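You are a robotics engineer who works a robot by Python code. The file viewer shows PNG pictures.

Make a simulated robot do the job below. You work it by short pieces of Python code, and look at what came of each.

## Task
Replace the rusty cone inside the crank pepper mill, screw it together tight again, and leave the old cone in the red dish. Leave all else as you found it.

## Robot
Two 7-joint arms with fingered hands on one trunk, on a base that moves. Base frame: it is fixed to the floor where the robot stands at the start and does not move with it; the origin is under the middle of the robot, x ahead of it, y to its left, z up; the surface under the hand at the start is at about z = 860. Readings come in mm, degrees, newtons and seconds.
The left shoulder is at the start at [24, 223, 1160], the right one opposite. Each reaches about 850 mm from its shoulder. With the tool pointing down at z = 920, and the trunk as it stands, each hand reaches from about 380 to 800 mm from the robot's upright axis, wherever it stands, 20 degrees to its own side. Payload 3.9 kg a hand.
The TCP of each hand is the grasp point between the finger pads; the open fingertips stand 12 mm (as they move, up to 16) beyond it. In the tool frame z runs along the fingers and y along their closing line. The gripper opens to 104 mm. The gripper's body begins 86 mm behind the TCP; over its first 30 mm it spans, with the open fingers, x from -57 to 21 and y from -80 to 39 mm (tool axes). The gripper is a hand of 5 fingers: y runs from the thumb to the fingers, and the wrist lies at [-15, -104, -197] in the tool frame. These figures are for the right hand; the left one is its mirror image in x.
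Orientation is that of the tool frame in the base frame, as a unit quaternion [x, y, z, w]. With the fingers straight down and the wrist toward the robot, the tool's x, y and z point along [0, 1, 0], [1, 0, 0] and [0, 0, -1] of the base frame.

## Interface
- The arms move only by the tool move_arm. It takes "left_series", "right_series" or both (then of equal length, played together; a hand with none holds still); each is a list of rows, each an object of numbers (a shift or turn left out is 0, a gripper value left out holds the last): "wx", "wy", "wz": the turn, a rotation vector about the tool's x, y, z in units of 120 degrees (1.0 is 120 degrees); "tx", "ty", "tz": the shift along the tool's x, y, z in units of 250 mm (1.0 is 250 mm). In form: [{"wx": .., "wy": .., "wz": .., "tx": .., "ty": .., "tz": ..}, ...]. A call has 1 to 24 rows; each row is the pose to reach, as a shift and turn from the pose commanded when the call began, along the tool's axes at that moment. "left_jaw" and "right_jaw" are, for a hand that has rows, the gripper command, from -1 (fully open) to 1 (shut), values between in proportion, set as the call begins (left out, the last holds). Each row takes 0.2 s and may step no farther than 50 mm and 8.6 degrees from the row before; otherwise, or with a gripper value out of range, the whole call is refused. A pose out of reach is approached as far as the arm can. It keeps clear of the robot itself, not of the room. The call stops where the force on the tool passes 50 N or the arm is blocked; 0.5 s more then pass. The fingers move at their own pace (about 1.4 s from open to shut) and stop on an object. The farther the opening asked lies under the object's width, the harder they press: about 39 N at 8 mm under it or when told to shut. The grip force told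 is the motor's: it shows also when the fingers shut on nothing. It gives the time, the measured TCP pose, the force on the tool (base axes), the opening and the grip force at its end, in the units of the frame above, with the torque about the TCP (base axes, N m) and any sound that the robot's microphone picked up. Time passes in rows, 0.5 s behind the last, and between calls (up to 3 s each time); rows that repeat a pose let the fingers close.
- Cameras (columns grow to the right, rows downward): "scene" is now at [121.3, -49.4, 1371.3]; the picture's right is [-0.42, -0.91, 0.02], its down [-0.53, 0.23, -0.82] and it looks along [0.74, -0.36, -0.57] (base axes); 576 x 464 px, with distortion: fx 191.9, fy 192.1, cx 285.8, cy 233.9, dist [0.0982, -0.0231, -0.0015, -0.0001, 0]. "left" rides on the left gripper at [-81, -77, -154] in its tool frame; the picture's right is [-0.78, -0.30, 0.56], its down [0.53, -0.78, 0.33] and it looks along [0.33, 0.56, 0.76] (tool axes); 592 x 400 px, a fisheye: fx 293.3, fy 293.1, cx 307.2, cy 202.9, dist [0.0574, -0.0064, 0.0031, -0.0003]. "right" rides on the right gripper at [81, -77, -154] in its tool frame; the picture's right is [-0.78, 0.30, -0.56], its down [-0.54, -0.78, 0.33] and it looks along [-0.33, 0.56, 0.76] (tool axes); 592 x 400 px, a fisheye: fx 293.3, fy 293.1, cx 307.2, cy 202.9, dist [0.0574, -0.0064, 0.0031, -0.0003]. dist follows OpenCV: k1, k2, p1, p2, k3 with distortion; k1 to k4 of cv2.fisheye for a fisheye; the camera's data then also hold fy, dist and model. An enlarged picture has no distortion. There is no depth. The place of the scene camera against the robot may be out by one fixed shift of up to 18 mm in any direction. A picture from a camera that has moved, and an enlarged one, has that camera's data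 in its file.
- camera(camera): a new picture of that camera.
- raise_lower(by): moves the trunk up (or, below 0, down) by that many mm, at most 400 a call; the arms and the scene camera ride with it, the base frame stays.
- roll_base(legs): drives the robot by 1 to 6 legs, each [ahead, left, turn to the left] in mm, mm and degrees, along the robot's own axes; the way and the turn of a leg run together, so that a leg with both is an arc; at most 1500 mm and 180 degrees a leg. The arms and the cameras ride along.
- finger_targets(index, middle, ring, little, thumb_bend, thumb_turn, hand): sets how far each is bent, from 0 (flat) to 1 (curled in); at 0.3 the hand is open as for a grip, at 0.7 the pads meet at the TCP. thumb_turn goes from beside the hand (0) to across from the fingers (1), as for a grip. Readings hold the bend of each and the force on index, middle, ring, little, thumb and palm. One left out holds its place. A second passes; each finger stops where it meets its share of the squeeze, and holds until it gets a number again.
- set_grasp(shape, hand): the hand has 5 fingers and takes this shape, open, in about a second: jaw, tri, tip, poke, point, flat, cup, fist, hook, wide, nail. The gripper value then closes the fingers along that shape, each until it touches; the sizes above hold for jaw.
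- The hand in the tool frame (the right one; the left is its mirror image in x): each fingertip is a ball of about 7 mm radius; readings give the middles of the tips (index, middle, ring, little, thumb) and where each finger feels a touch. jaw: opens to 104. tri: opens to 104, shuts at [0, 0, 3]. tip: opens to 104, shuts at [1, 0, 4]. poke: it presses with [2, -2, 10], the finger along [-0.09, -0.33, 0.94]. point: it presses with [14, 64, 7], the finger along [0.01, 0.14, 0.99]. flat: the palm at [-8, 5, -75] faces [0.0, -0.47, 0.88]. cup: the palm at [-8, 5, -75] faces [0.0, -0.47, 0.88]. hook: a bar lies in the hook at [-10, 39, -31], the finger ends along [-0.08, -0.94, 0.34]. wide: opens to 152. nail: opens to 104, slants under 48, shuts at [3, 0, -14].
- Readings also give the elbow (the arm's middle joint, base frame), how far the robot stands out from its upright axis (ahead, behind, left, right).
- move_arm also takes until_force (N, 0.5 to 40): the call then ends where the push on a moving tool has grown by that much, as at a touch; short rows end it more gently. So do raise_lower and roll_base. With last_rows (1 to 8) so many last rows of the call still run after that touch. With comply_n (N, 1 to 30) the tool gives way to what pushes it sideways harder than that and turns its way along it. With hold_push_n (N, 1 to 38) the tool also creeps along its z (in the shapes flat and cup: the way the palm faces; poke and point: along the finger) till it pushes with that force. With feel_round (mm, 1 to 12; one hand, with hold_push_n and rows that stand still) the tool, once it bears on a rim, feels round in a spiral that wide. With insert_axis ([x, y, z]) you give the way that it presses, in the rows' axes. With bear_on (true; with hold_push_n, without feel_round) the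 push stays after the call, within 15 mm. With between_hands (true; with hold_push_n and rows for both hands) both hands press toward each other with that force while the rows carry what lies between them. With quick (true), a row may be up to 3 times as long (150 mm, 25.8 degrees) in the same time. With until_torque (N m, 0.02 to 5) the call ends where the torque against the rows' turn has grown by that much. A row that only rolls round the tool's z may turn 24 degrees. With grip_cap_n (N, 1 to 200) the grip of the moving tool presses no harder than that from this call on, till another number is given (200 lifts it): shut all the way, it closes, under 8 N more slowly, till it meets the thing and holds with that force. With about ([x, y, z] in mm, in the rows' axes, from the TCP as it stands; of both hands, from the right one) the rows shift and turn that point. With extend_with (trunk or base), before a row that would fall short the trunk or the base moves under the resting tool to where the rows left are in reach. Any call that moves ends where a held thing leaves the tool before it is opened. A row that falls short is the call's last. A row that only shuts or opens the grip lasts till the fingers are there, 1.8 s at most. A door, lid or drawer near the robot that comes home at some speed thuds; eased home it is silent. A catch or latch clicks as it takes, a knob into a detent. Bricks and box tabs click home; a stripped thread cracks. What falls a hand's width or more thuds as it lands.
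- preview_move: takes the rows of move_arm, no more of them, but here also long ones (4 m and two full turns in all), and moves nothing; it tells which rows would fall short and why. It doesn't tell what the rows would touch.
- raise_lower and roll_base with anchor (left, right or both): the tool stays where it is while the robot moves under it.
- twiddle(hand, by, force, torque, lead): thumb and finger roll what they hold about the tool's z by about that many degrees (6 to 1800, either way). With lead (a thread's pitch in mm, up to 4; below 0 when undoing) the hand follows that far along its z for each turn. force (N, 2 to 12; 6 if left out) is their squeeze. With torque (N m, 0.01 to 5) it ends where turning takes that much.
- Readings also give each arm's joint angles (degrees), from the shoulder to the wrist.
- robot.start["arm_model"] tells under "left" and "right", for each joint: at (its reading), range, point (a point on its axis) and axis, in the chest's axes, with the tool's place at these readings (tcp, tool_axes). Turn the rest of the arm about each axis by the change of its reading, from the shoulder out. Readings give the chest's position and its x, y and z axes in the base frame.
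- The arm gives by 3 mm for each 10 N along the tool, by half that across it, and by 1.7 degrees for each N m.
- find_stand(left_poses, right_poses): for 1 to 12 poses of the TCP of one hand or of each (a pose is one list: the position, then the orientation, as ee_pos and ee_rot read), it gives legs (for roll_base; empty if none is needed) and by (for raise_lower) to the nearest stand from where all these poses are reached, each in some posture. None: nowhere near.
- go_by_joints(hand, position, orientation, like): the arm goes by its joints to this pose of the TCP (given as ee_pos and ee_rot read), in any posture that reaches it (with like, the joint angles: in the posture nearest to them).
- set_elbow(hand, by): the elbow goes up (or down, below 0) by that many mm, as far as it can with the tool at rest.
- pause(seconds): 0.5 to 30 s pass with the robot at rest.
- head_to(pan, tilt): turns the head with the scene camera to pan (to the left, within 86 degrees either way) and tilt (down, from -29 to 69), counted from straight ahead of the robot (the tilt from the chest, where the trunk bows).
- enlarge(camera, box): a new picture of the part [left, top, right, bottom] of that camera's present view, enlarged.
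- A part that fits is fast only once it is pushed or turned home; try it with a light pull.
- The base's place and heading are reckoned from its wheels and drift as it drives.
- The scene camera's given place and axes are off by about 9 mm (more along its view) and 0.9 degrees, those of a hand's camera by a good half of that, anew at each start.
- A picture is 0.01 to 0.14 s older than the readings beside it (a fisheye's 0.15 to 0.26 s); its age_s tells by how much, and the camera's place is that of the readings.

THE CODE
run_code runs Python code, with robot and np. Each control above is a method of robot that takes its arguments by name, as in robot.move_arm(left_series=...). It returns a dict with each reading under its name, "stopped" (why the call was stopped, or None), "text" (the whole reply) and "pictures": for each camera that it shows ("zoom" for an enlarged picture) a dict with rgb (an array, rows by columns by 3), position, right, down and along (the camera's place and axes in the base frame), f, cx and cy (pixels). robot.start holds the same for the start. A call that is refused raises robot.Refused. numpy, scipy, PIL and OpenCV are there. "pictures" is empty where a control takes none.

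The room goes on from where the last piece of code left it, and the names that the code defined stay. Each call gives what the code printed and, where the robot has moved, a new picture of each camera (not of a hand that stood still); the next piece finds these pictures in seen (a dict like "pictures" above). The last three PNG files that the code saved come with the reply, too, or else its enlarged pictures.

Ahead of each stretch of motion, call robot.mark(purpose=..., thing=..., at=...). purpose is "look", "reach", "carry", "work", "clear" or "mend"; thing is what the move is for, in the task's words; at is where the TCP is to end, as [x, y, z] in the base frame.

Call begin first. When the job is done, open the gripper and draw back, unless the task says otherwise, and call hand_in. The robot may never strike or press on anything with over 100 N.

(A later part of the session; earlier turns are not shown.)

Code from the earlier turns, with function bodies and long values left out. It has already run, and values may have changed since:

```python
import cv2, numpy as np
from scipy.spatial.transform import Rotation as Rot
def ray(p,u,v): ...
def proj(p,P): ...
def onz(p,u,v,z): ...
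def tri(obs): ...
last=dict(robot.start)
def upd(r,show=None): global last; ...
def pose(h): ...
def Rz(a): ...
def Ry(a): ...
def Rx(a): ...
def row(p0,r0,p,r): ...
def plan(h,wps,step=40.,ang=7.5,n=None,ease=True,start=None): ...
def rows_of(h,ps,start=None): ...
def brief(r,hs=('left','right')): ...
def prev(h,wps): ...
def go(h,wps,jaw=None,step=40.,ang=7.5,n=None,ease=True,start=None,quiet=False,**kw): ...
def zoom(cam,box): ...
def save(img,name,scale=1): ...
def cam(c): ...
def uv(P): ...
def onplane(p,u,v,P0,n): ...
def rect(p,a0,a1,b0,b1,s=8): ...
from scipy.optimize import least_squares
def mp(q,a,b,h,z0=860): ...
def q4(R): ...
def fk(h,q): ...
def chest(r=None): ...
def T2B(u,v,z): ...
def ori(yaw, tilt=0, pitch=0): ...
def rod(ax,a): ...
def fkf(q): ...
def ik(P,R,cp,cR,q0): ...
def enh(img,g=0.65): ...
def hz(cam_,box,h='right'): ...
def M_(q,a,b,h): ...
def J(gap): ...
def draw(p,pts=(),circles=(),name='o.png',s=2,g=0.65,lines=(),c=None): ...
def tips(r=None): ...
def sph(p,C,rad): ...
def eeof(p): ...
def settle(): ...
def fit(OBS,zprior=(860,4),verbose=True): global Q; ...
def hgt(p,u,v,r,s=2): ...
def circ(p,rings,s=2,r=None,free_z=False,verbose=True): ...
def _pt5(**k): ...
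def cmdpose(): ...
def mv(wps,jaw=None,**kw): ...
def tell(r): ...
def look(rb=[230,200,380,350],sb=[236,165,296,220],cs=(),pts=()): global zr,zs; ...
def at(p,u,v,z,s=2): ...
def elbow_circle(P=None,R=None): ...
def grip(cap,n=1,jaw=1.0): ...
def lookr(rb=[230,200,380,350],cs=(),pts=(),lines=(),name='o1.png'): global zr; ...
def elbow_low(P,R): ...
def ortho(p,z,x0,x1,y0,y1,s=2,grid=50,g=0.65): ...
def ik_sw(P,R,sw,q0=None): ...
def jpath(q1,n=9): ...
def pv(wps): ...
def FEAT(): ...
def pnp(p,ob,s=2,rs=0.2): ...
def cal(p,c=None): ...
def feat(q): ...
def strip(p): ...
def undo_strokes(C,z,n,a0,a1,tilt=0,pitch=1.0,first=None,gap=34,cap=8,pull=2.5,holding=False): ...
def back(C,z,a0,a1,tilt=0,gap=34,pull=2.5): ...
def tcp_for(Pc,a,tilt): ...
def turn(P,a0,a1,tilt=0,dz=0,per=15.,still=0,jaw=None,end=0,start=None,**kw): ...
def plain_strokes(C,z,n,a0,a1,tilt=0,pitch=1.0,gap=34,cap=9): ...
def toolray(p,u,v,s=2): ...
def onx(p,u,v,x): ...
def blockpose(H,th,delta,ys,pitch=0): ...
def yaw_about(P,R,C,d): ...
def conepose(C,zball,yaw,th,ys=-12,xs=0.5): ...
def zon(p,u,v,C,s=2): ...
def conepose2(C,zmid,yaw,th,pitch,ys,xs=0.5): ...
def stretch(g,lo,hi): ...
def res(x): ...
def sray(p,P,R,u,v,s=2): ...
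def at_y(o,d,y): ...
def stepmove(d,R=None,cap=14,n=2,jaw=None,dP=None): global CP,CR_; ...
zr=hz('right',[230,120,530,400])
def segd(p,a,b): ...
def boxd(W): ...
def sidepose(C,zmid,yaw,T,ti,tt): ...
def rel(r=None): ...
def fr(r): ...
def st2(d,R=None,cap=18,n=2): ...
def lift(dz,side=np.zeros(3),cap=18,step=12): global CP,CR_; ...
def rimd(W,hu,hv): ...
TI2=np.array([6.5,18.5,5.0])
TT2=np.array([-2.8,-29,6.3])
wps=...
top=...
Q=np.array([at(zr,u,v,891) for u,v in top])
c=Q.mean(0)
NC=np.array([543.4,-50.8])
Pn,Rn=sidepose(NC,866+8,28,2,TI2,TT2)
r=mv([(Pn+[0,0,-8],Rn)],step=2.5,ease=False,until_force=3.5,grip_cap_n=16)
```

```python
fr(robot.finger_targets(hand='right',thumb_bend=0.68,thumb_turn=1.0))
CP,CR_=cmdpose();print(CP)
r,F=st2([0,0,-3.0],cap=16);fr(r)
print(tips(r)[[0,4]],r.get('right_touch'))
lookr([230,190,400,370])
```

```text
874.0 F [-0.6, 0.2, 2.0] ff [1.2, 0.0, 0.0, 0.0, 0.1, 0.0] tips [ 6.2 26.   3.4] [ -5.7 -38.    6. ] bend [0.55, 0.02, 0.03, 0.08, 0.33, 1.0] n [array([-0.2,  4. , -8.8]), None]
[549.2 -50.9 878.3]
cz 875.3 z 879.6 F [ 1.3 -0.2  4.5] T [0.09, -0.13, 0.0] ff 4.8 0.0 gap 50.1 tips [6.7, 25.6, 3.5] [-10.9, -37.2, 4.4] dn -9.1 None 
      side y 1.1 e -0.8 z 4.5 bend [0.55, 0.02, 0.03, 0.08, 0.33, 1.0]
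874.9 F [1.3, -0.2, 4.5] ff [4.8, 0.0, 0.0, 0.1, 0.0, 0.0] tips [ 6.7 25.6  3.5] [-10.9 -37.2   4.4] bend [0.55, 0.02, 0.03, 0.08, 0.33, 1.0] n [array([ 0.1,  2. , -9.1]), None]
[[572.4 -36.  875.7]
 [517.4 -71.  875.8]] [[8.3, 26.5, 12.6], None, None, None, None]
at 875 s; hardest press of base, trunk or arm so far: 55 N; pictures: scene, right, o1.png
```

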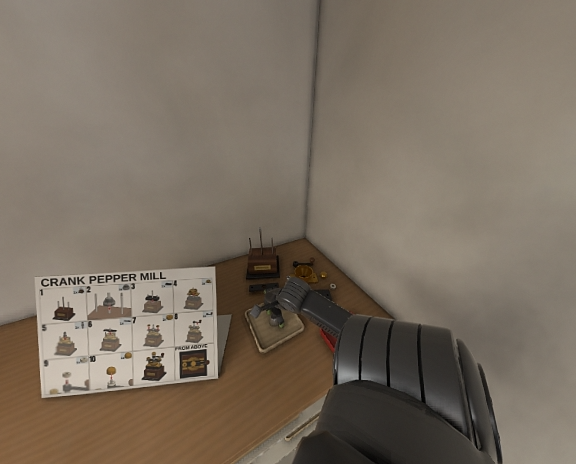

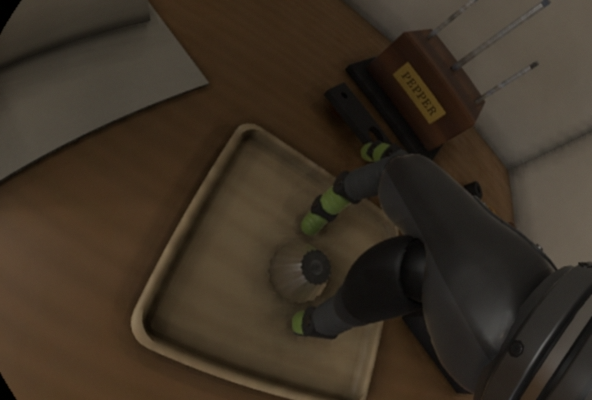

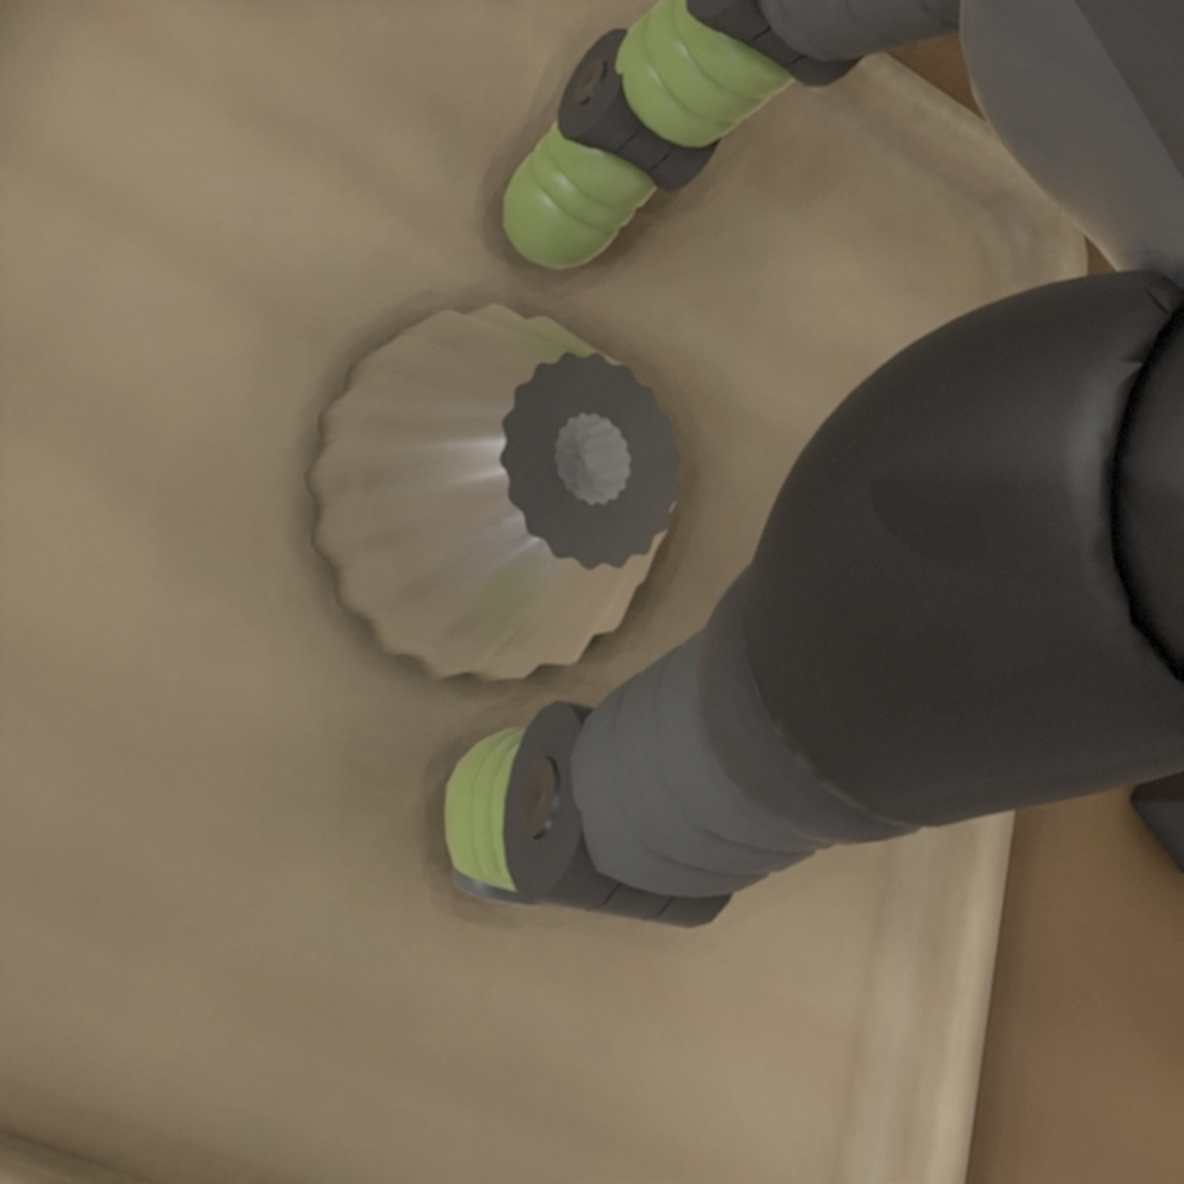

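```python
fr(robot.finger_targets(hand='right',thumb_bend=0.69,thumb_turn=0.97))
print(tips()[[0,4]],last.get('right_touch'))
lookr([230,190,400,370])
```

```text
876.3 F [-0.7, 0.4, 6.1] ff [2.8, 0.2, 0.1, 0.0, 4.2, 0.0] tips [ 5.4 25.6  5.1] [  1.  -29.9   7.4] bend [0.55, 0.02, 0.03, 0.08, 0.33, 1.0] n [array([-0.1,  4.2, -7.7]), array([-1.7, -3.9, -5.1])]
[[572.9 -36.9 873. ]
 [521.  -57.1 872.2]] [[9.2, 27.0, 12.9], None, None, None, [-2.4, -32.5, 12.5]]
at 876 s; hardest press of base, trunk or arm so far: 55 N; pictures: scene, right, o1.png
```

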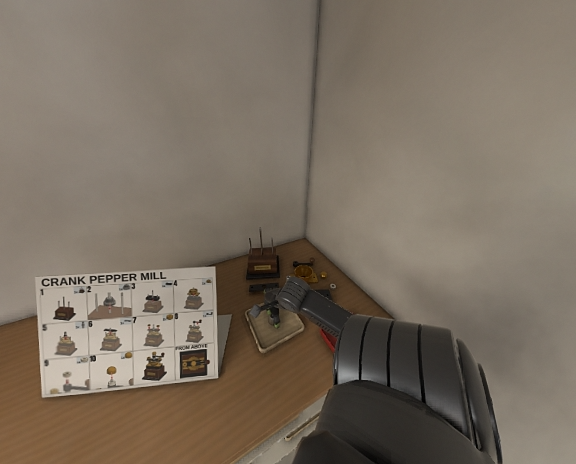

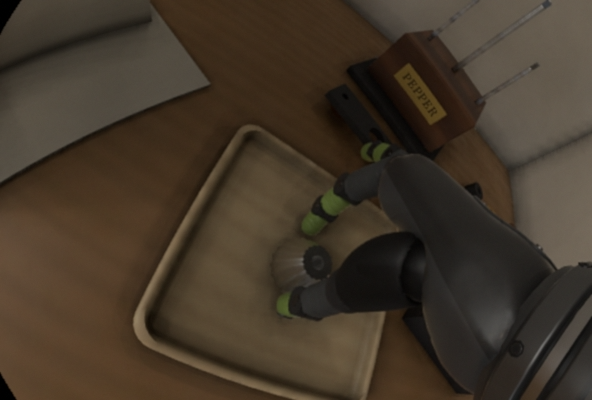

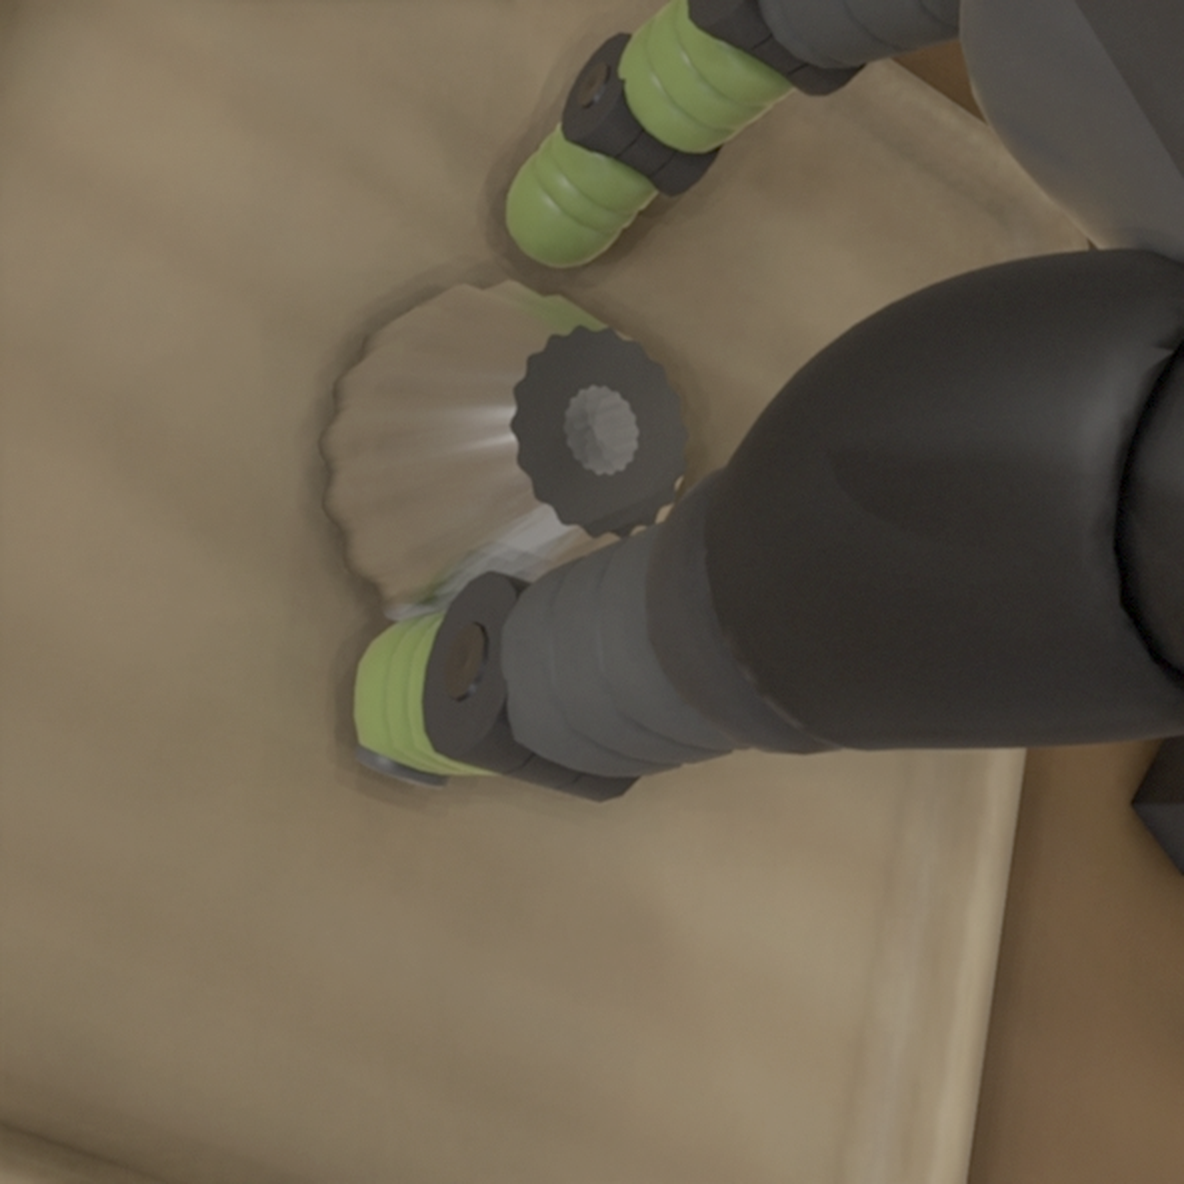

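```python
fr(robot.finger_targets(hand='right',index=0.71))
if last['right_finger forces'][0]<6: fr(robot.pause(seconds=0.6))
print(tips()[[0,4]],last.get('right_touch'))
lookr([230,190,400,370])
```

```text
877.5 F [-0.9, -1.5, 7.6] ff [6.8, 0.0, 0.0, 0.0, 4.4, 0.0] tips [ 7.7 21.6  4.3] [ -0.9 -28.3   7.5] bend [0.58, 0.02, 0.03, 0.08, 0.33, 1.0] n [array([-0.8, -1.4, -7.2]), array([-0.1,  1.9, -2.4])]
[[567.7 -36.4 874.4]
 [522.3 -58.9 872.1]] [[6.3, 20.6, 11.5], None, None, None, [0.9, -27.8, 10.0]]
at 878 s; hardest press of base, trunk or arm so far: 55 N; pictures: scene, right, o1.png
```

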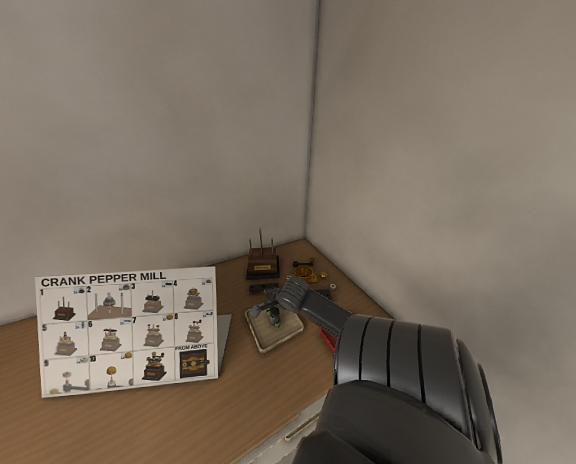

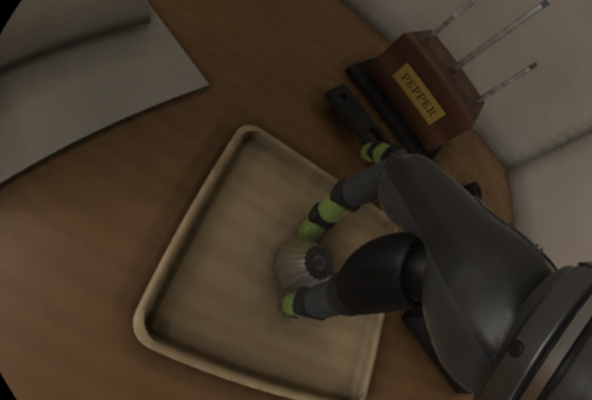

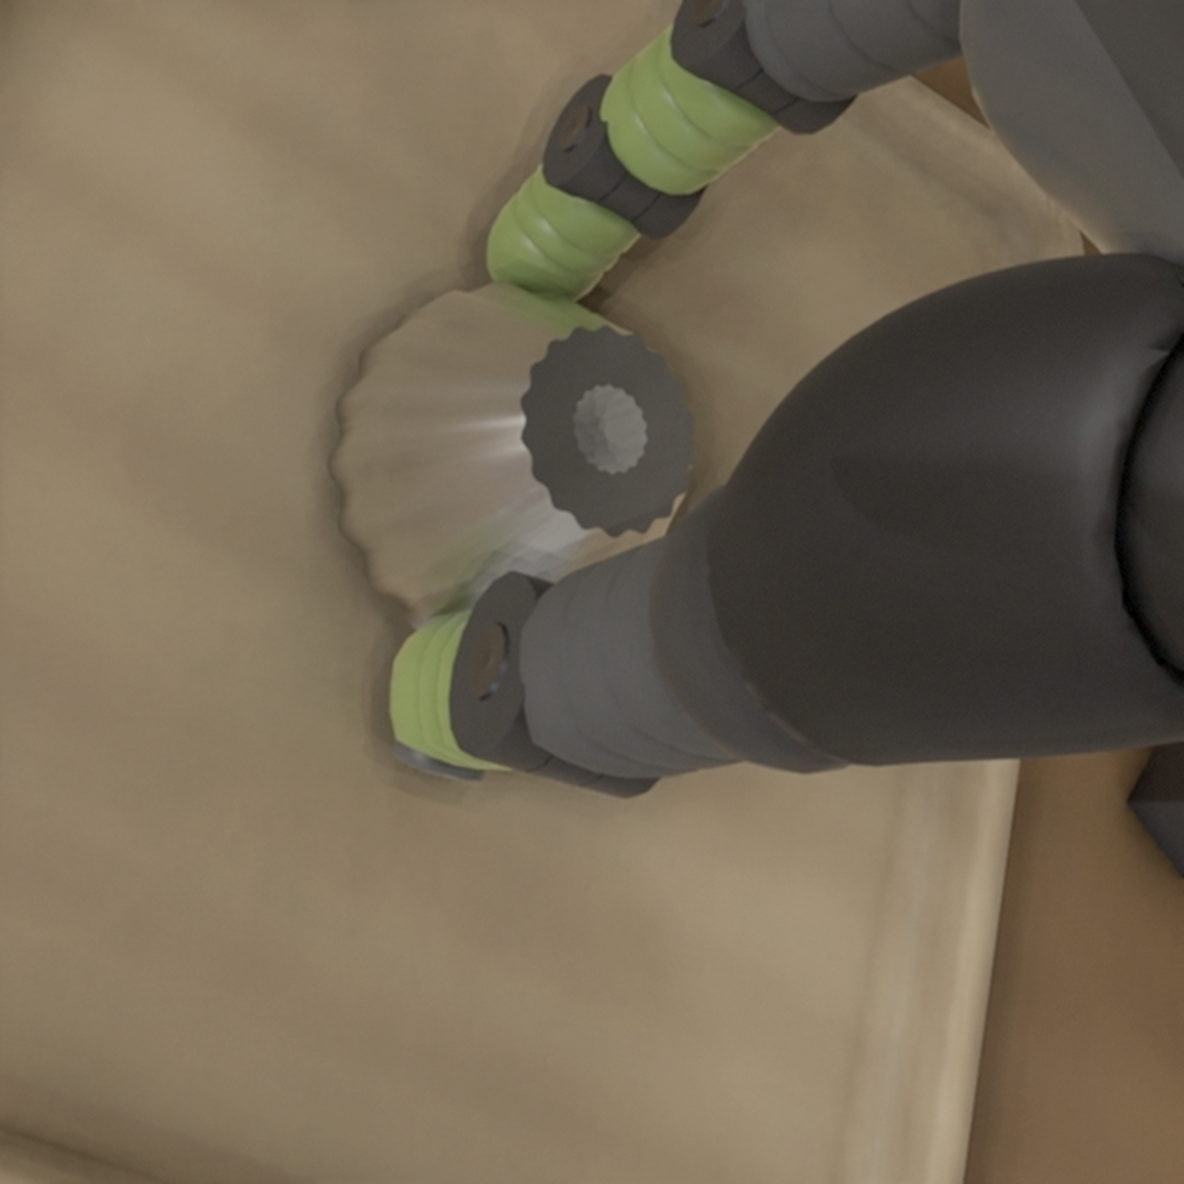

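```python
r,F=st2([0,0,0.0],cap=26,n=1);fr(r)
fr(robot.finger_targets(hand='right',index=0.715))
print(tips()[[0,4]],last.get('right_touch'))
lookr([230,190,400,370])
```

```text
cz 875.3 z 879.6 F [-0.3  0.5  1.6] T [0.04, -0.03, 0.0] ff 2.6 2.0 gap 35.4 tips [6.9, 22.9, 5.9] [-4.3, -25.7, 5.3] dn -2.9 -2.4 stopped in row 1 (right hand): the held thing left
      side y -0.9 e -1.3 z 6.8 bend [0.56, 0.02, 0.03, 0.08, 0.32, 1.0]
878.3 F [-0.3, 0.5, 1.6] ff [2.6, 0.1, 0.1, 0.0, 2.0, 0.0] tips [ 6.9 22.9  5.9] [ -4.3 -25.7   5.3] bend [0.56, 0.02, 0.03, 0.08, 0.32, 1.0] n [array([-1.3, -1.5, -2.9]), array([ 2.8,  2.3, -2.3])]
879.3 F [1.8, 0.3, 2.7] ff [6.8, 0.0, 0.0, 0.1, 4.3, 0.0] tips [ 6.8 21.4  6.1] [ -0.4 -28.1   5.9] bend [0.57, 0.02, 0.03, 0.08, 0.33, 1.0] n [array([-3.4, -1.8, -2.7]), array([5.5, 0.7, 0.5])]
[[569.4 -37.7 873.8]
 [524.1 -58.8 874.8]] [[5.9, 17.7, 8.9], None, None, None, [-1.3, -22.7, 5.2]]
at 879 s; hardest press of base, trunk or arm so far: 55 N; pictures: scene, o1.png
```

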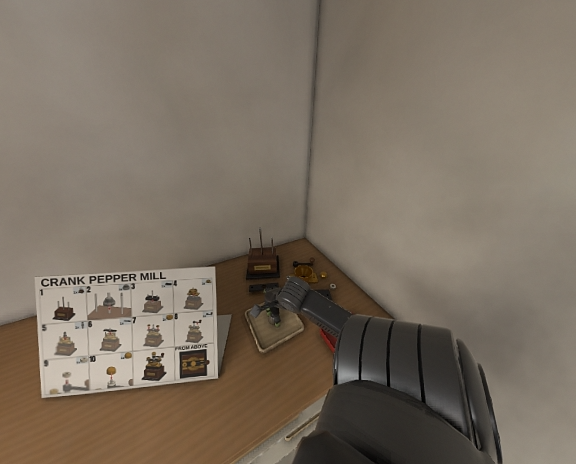

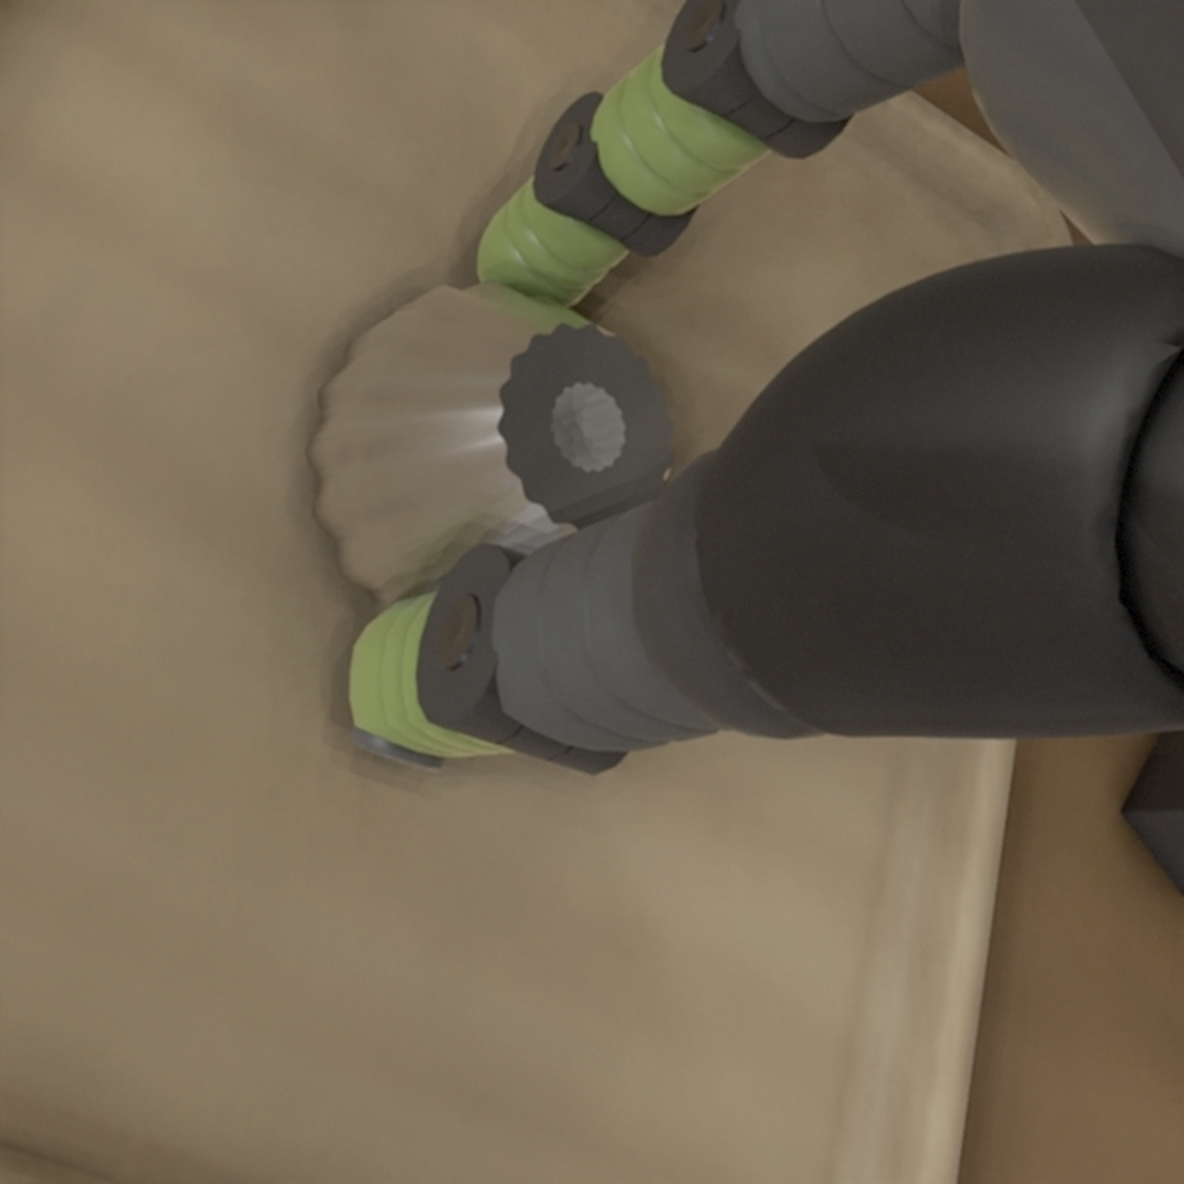

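```python
CP,CR_=cmdpose();print(CP)
r,F=st2([0,0,874.0-CP[2]],cap=26,n=2);fr(r)
fr(robot.finger_targets(hand='right',index=0.735))
print(tips()[[0,4]],last.get('right_touch'))
lookr([230,190,400,370])
```

```text
[550.8 -50.2 878.5]
cz 874.0 z 879.7 F [-0.2  0.2  1. ] T [-0.01, -0.06, -0.01] ff 4.9 4.0 gap 34.0 tips [6.9, 20.5, 6.5] [5.9, -30.6, 6.7] dn -1.7 -0.7 stopped in row 2 (right hand): the held thing left
      side y -0.1 e 0.3 z 1.0 bend [0.58, 0.02, 0.03, 0.08, 0.09, 0.96]
880.3 F [-0.2, 0.2, 1.0] ff [4.9, 0.0, 0.0, 0.1, 4.0, 0.1] tips [ 6.9 20.5  6.5] [  5.9 -30.6   6.7] bend [0.58, 0.02, 0.03, 0.08, 0.09, 0.96] n [array([-4.4, -0.3, -1.7]), array([ 6.8,  1.7, -0.6])]
881.3 F [0.0, -0.1, 0.3] ff [5.4, 0.0, 0.0, 0.1, 5.7, 0.0] tips [ 6.8 17.2  6.4] [  5.5 -31.4   7.5] bend [0.6, 0.02, 0.03, 0.08, 0.08, 0.97] n [array([-3.8, -0.8,  1.2]), array([5.2, 1.2, 1.9])]
[[566.3 -37.9 873.2]
 [520.1 -53.2 872.6]] [[7.2, 13.3, 5.3], None, None, None, [5.2, -26.1, 5.5]]
at 881 s; hardest press of base, trunk or arm so far: 55 N; pictures: scene, o1.png
```

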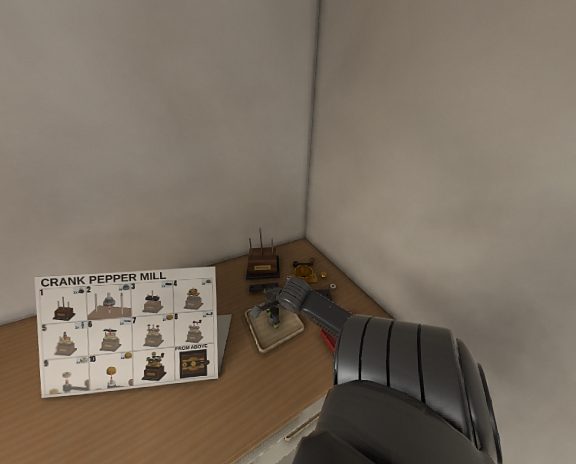

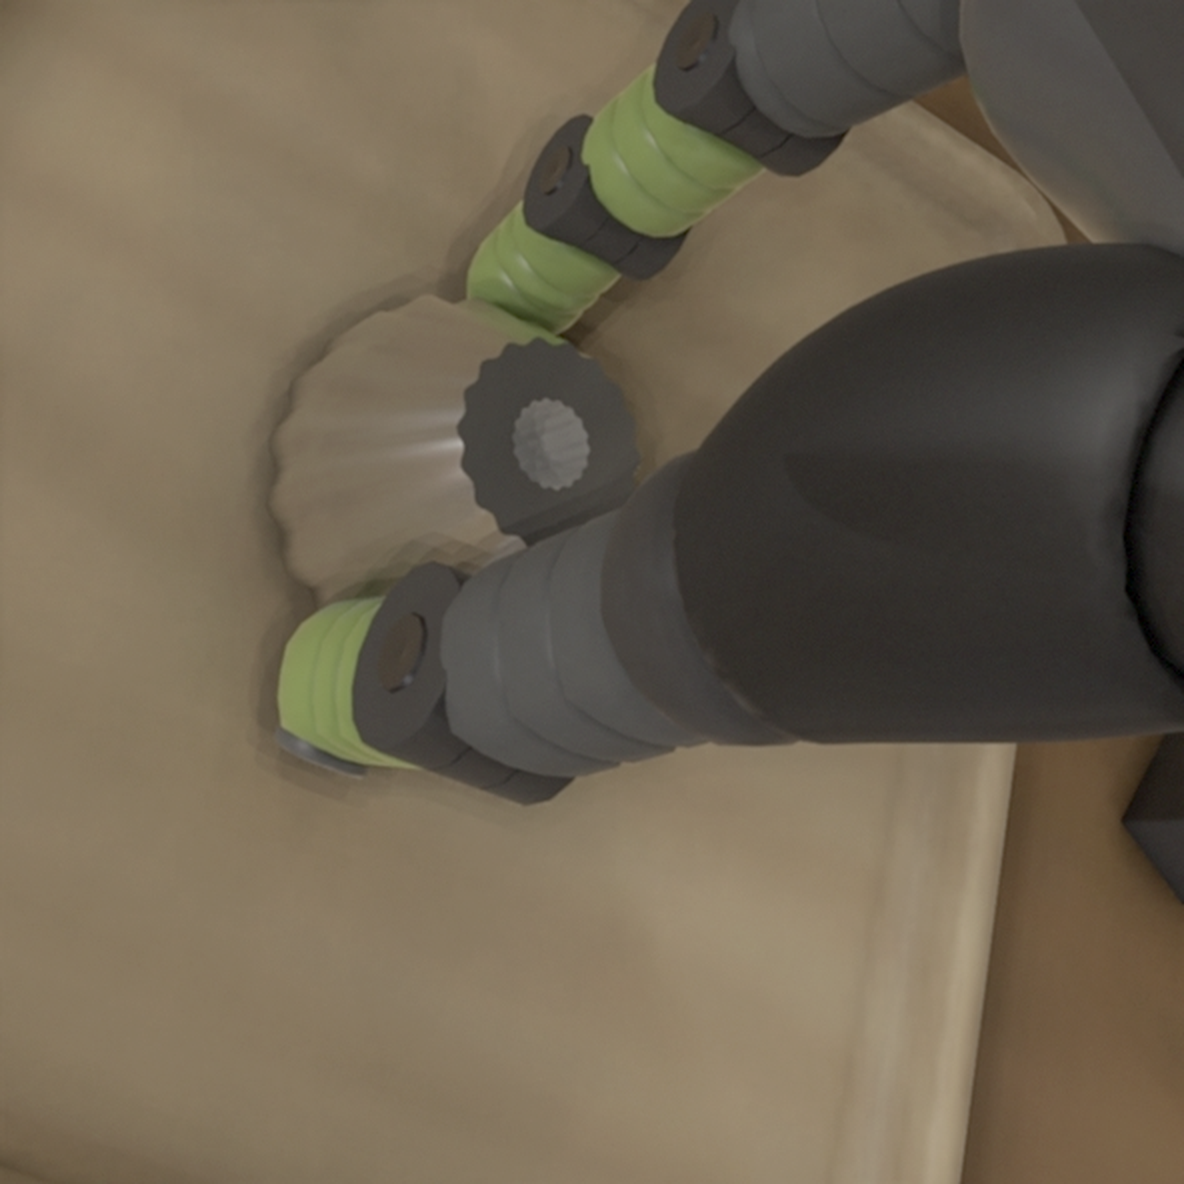

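```python
robot.mark(purpose="carry", thing="new cone", at=[836,-38,1105])
CP,CR_=cmdpose();print(CP)
z0=zr
r,F=st2([0,0,8],cap=26,n=3);fr(r)
CP,CR_=cmdpose();print(CP)
lookr([230,190,400,370]);zs=hz('scene',[255,295,300,340]);draw(zs,[],[],'o2.png',g=0.8)
```

```text
[552.1 -49.7 879.3]
cz 887.3 z 887.0 F [-0.3 -0.4 -1.8] T [0.02, 0.0, -0.04] ff 5.3 5.1 gap 33.5 tips [6.9, 17.8, 5.7] [3.3, -31.5, 6.6] dn -0.9 0.0 
      side y -0.3 e -0.1 z -1.3 bend [0.6, 0.02, 0.03, 0.08, 0.08, 0.98]
882.1 F [-0.3, -0.4, -1.8] ff [5.3, 0.1, 0.0, 0.0, 5.1, 0.1] tips [ 6.9 17.8  5.7] [  3.3 -31.5   6.6] bend [0.6, 0.02, 0.03, 0.08, 0.08, 0.98] n [array([-4.7, -1.1, -0.9]), array([5.9, 2.7, 0. ])]
[552.2 -49.6 886.9]
at 882 s; hardest press of base, trunk or arm so far: 55 N; pictures: scene, right, o1.png, o2.png
```

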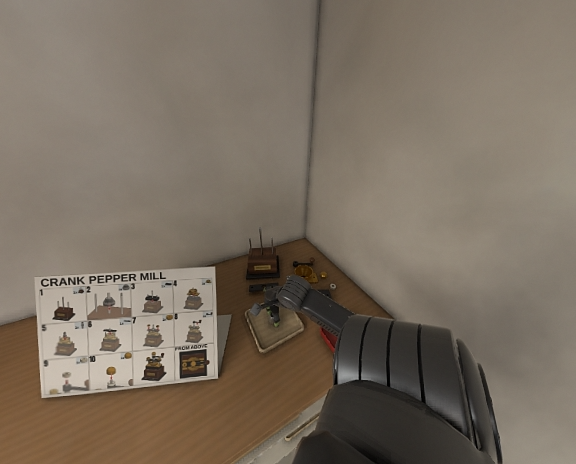

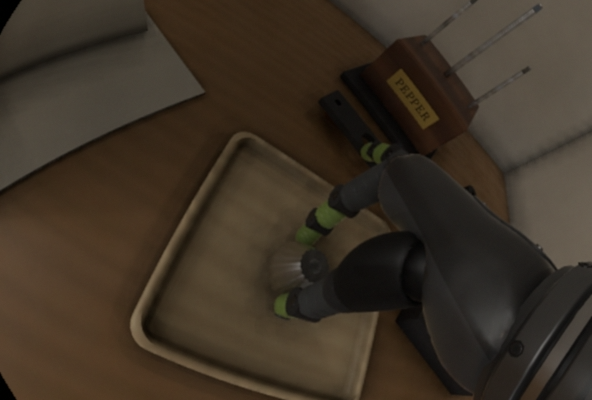

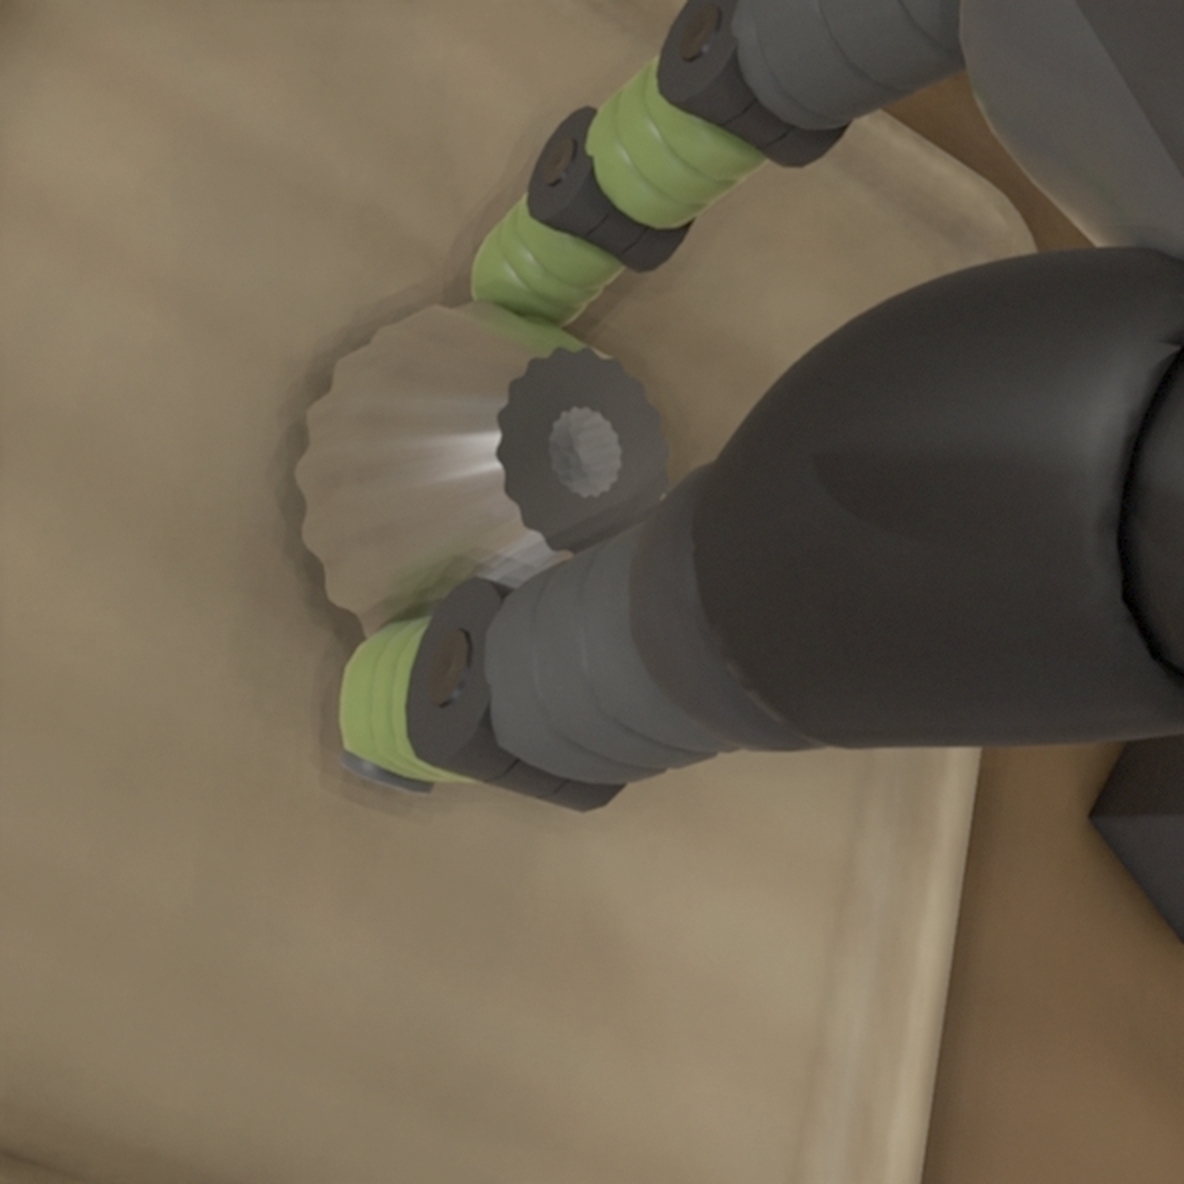

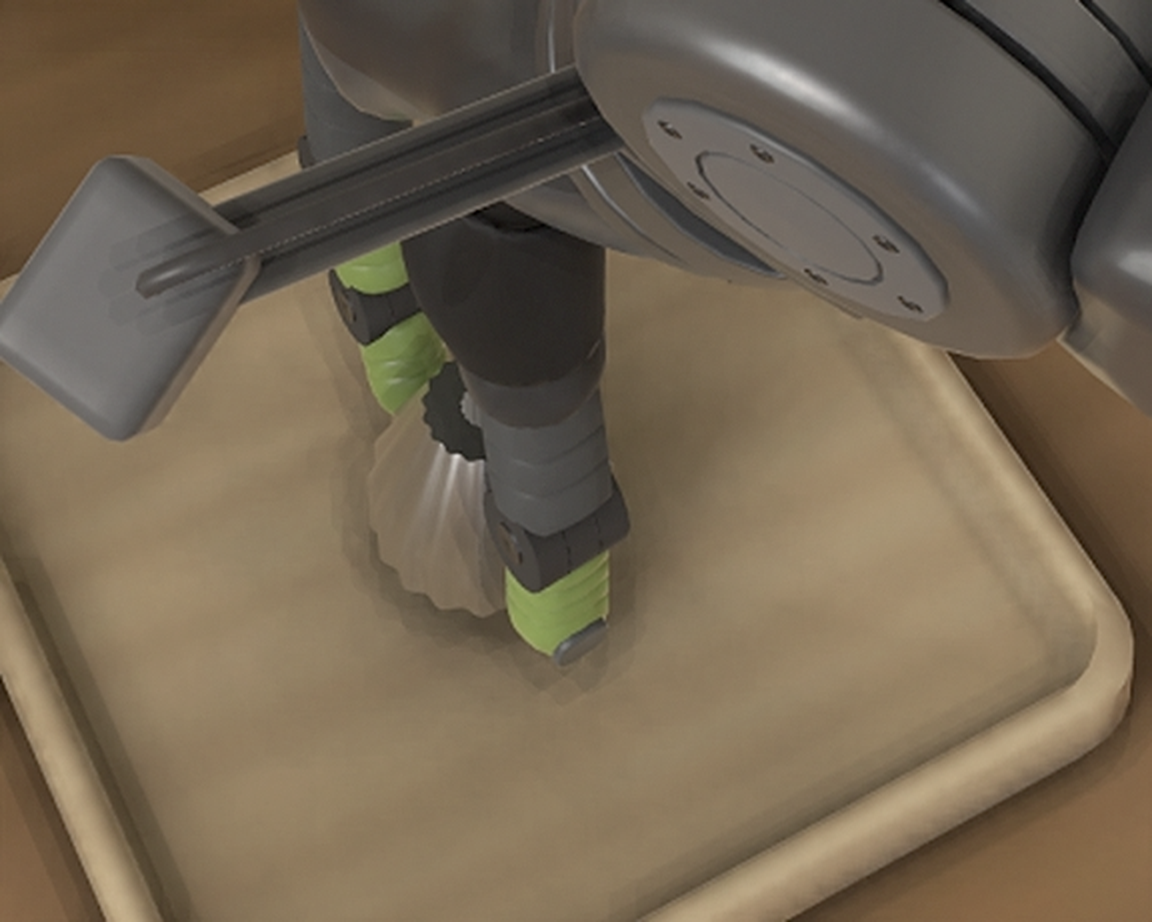

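```python
z1=zr
fr(robot.pause(seconds=1.5));print(last['right_mean force'])
lookr([230,190,400,370])
```

```text
883.6 F [-0.4, -0.2, -1.6] ff [5.2, 0.0, 0.1, 0.0, 5.2, 0.0] tips [ 6.9 17.8  5.7] [  3.3 -31.5   6.6] bend [0.6, 0.02, 0.03, 0.08, 0.08, 0.98] n [array([-4.6, -1.8, -0.5]), array([5.4, 2. , 0.3])]
[0.04, -0.09, -1.58]
at 884 s; hardest press of base, trunk or arm so far: 55 N; pictures: scene, o1.png
```

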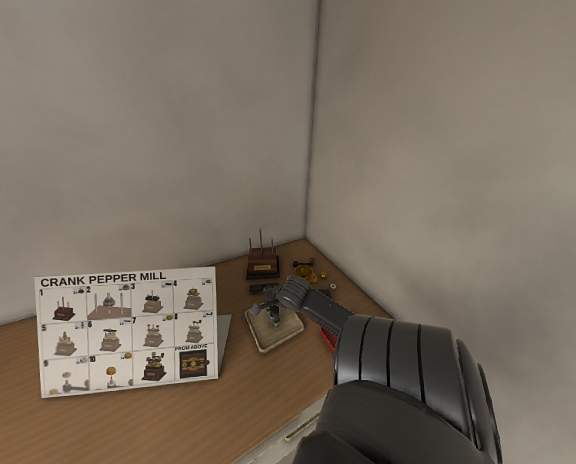

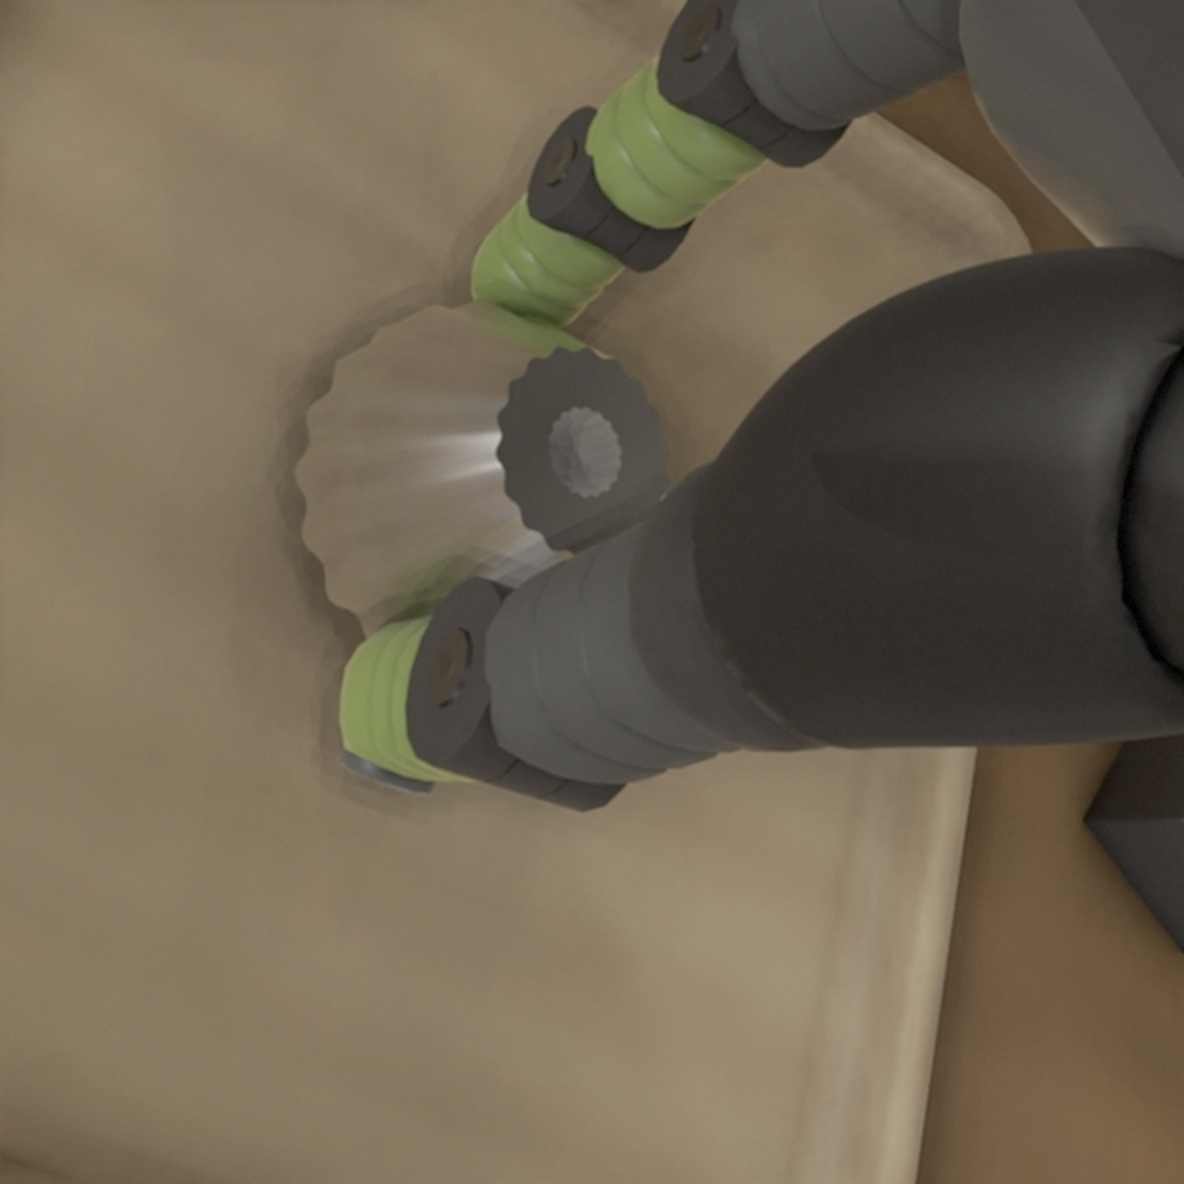

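```python
zq=hz('right',[262,228,342,308]);draw(zq,[],[],'o1.png',g=0.75)
```

```text
at 884 s; hardest press of base, trunk or arm so far: 55 N; pictures: o1.png
```

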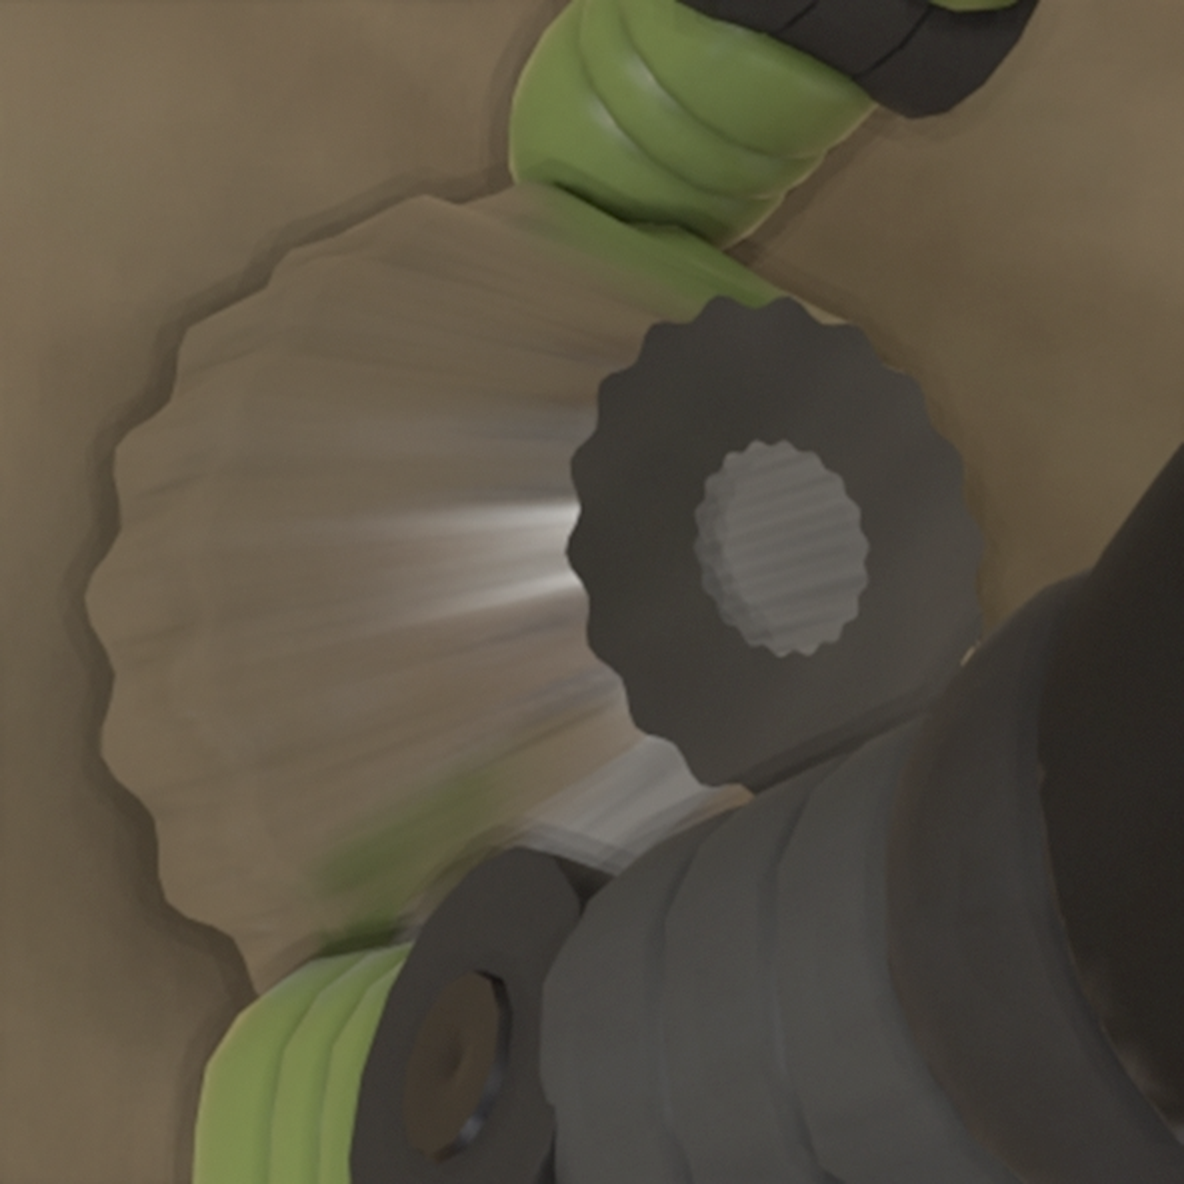

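```python
def conefit(p,top,base,hole=None,rt=10.9,rb=20.1,H=25.6,zfix=None):
    q=cal(p);P,R=eeof(p)
    def model(x):
        Q=Rot.from_rotvec(np.radians([x[3],x[4],0]));ax=Q.apply([0,0,-1])
        ring=lambda r,h,ph,n,sg:x[:3]+Q.apply(np.c_[r*np.cos(np.radians(ph+sg*20*np.arange(n))),r*np.sin(np.radians(ph+sg*20*np.arange(n))),-h*np.ones(n)])
        return ring,ax
    best=None
    for sg in (1,-1):
      for ph in range(0,360,60):
        def res(x):
            ring,ax=model(x);W=np.vstack([ring(x[7],H,x[5],len(top),sg),ring(rb,0,x[6],len(base),sg)]);ob=list(top)+list(base)
            if hole is not None: W=np.vstack([W,x[:3]+H*ax]);ob=ob+[hole]
            e=((proj(q,P+R.apply(W))+.5)*2-.5-np.array(ob)).ravel()/3
            return np.r_[e,(x[7]-rt)/0.2,0 if zfix is None else (x[2]-zfix)/0.7]
        f=least_squares(res,np.r_[4,-7,14,0,0,ph,ph+sg*100,rt],loss='soft_l1')
        if best is None or f.cost<best.cost: best=f
    x=best.x;ax=model(x)[1]
    print('base centre (tool)',np.round(x[:3],2).tolist(),'axis',np.round(ax,3).tolist(),'world axis',np.round(R.apply(ax),3).tolist(),'rt',round(x[7],2),'ph',x[5:7],'cost',round(best.cost,1))
    return x[:3],ax
top=[(962,455),(917,375),(858,324),(787,296),(717,295),(650,325),(600,380),(570,460),(565,550),(586,645),(635,730),(703,785)]
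base=[(288,253),(183,330),(114,450),(84,600),(100,752),(166,900)]
cb,cax=conefit(zq,top,base,(781,548))
cb,cax=conefit(zq,top,base,(781,548),zfix=14.2)
print(CR_.inv().apply([0,0,1]))
```

```text
base centre (tool) [4.04, -7.08, 12.2] axis [-0.011, 0.004, -1.0] world axis [0.03, -0.044, 0.999] rt 11.11 ph [131.4  38.2] cost 7.4
base centre (tool) [3.77, -6.77, 13.02] axis [-0.019, 0.007, -1.0] world axis [0.034, -0.051, 0.998] rt 11.19 ph [131.4  38.2] cost 8.9
[ 0. -0. -1.]
at 884 s; hardest press of base, trunk or arm so far: 55 N; pictures: none, as the robot has not moved
```

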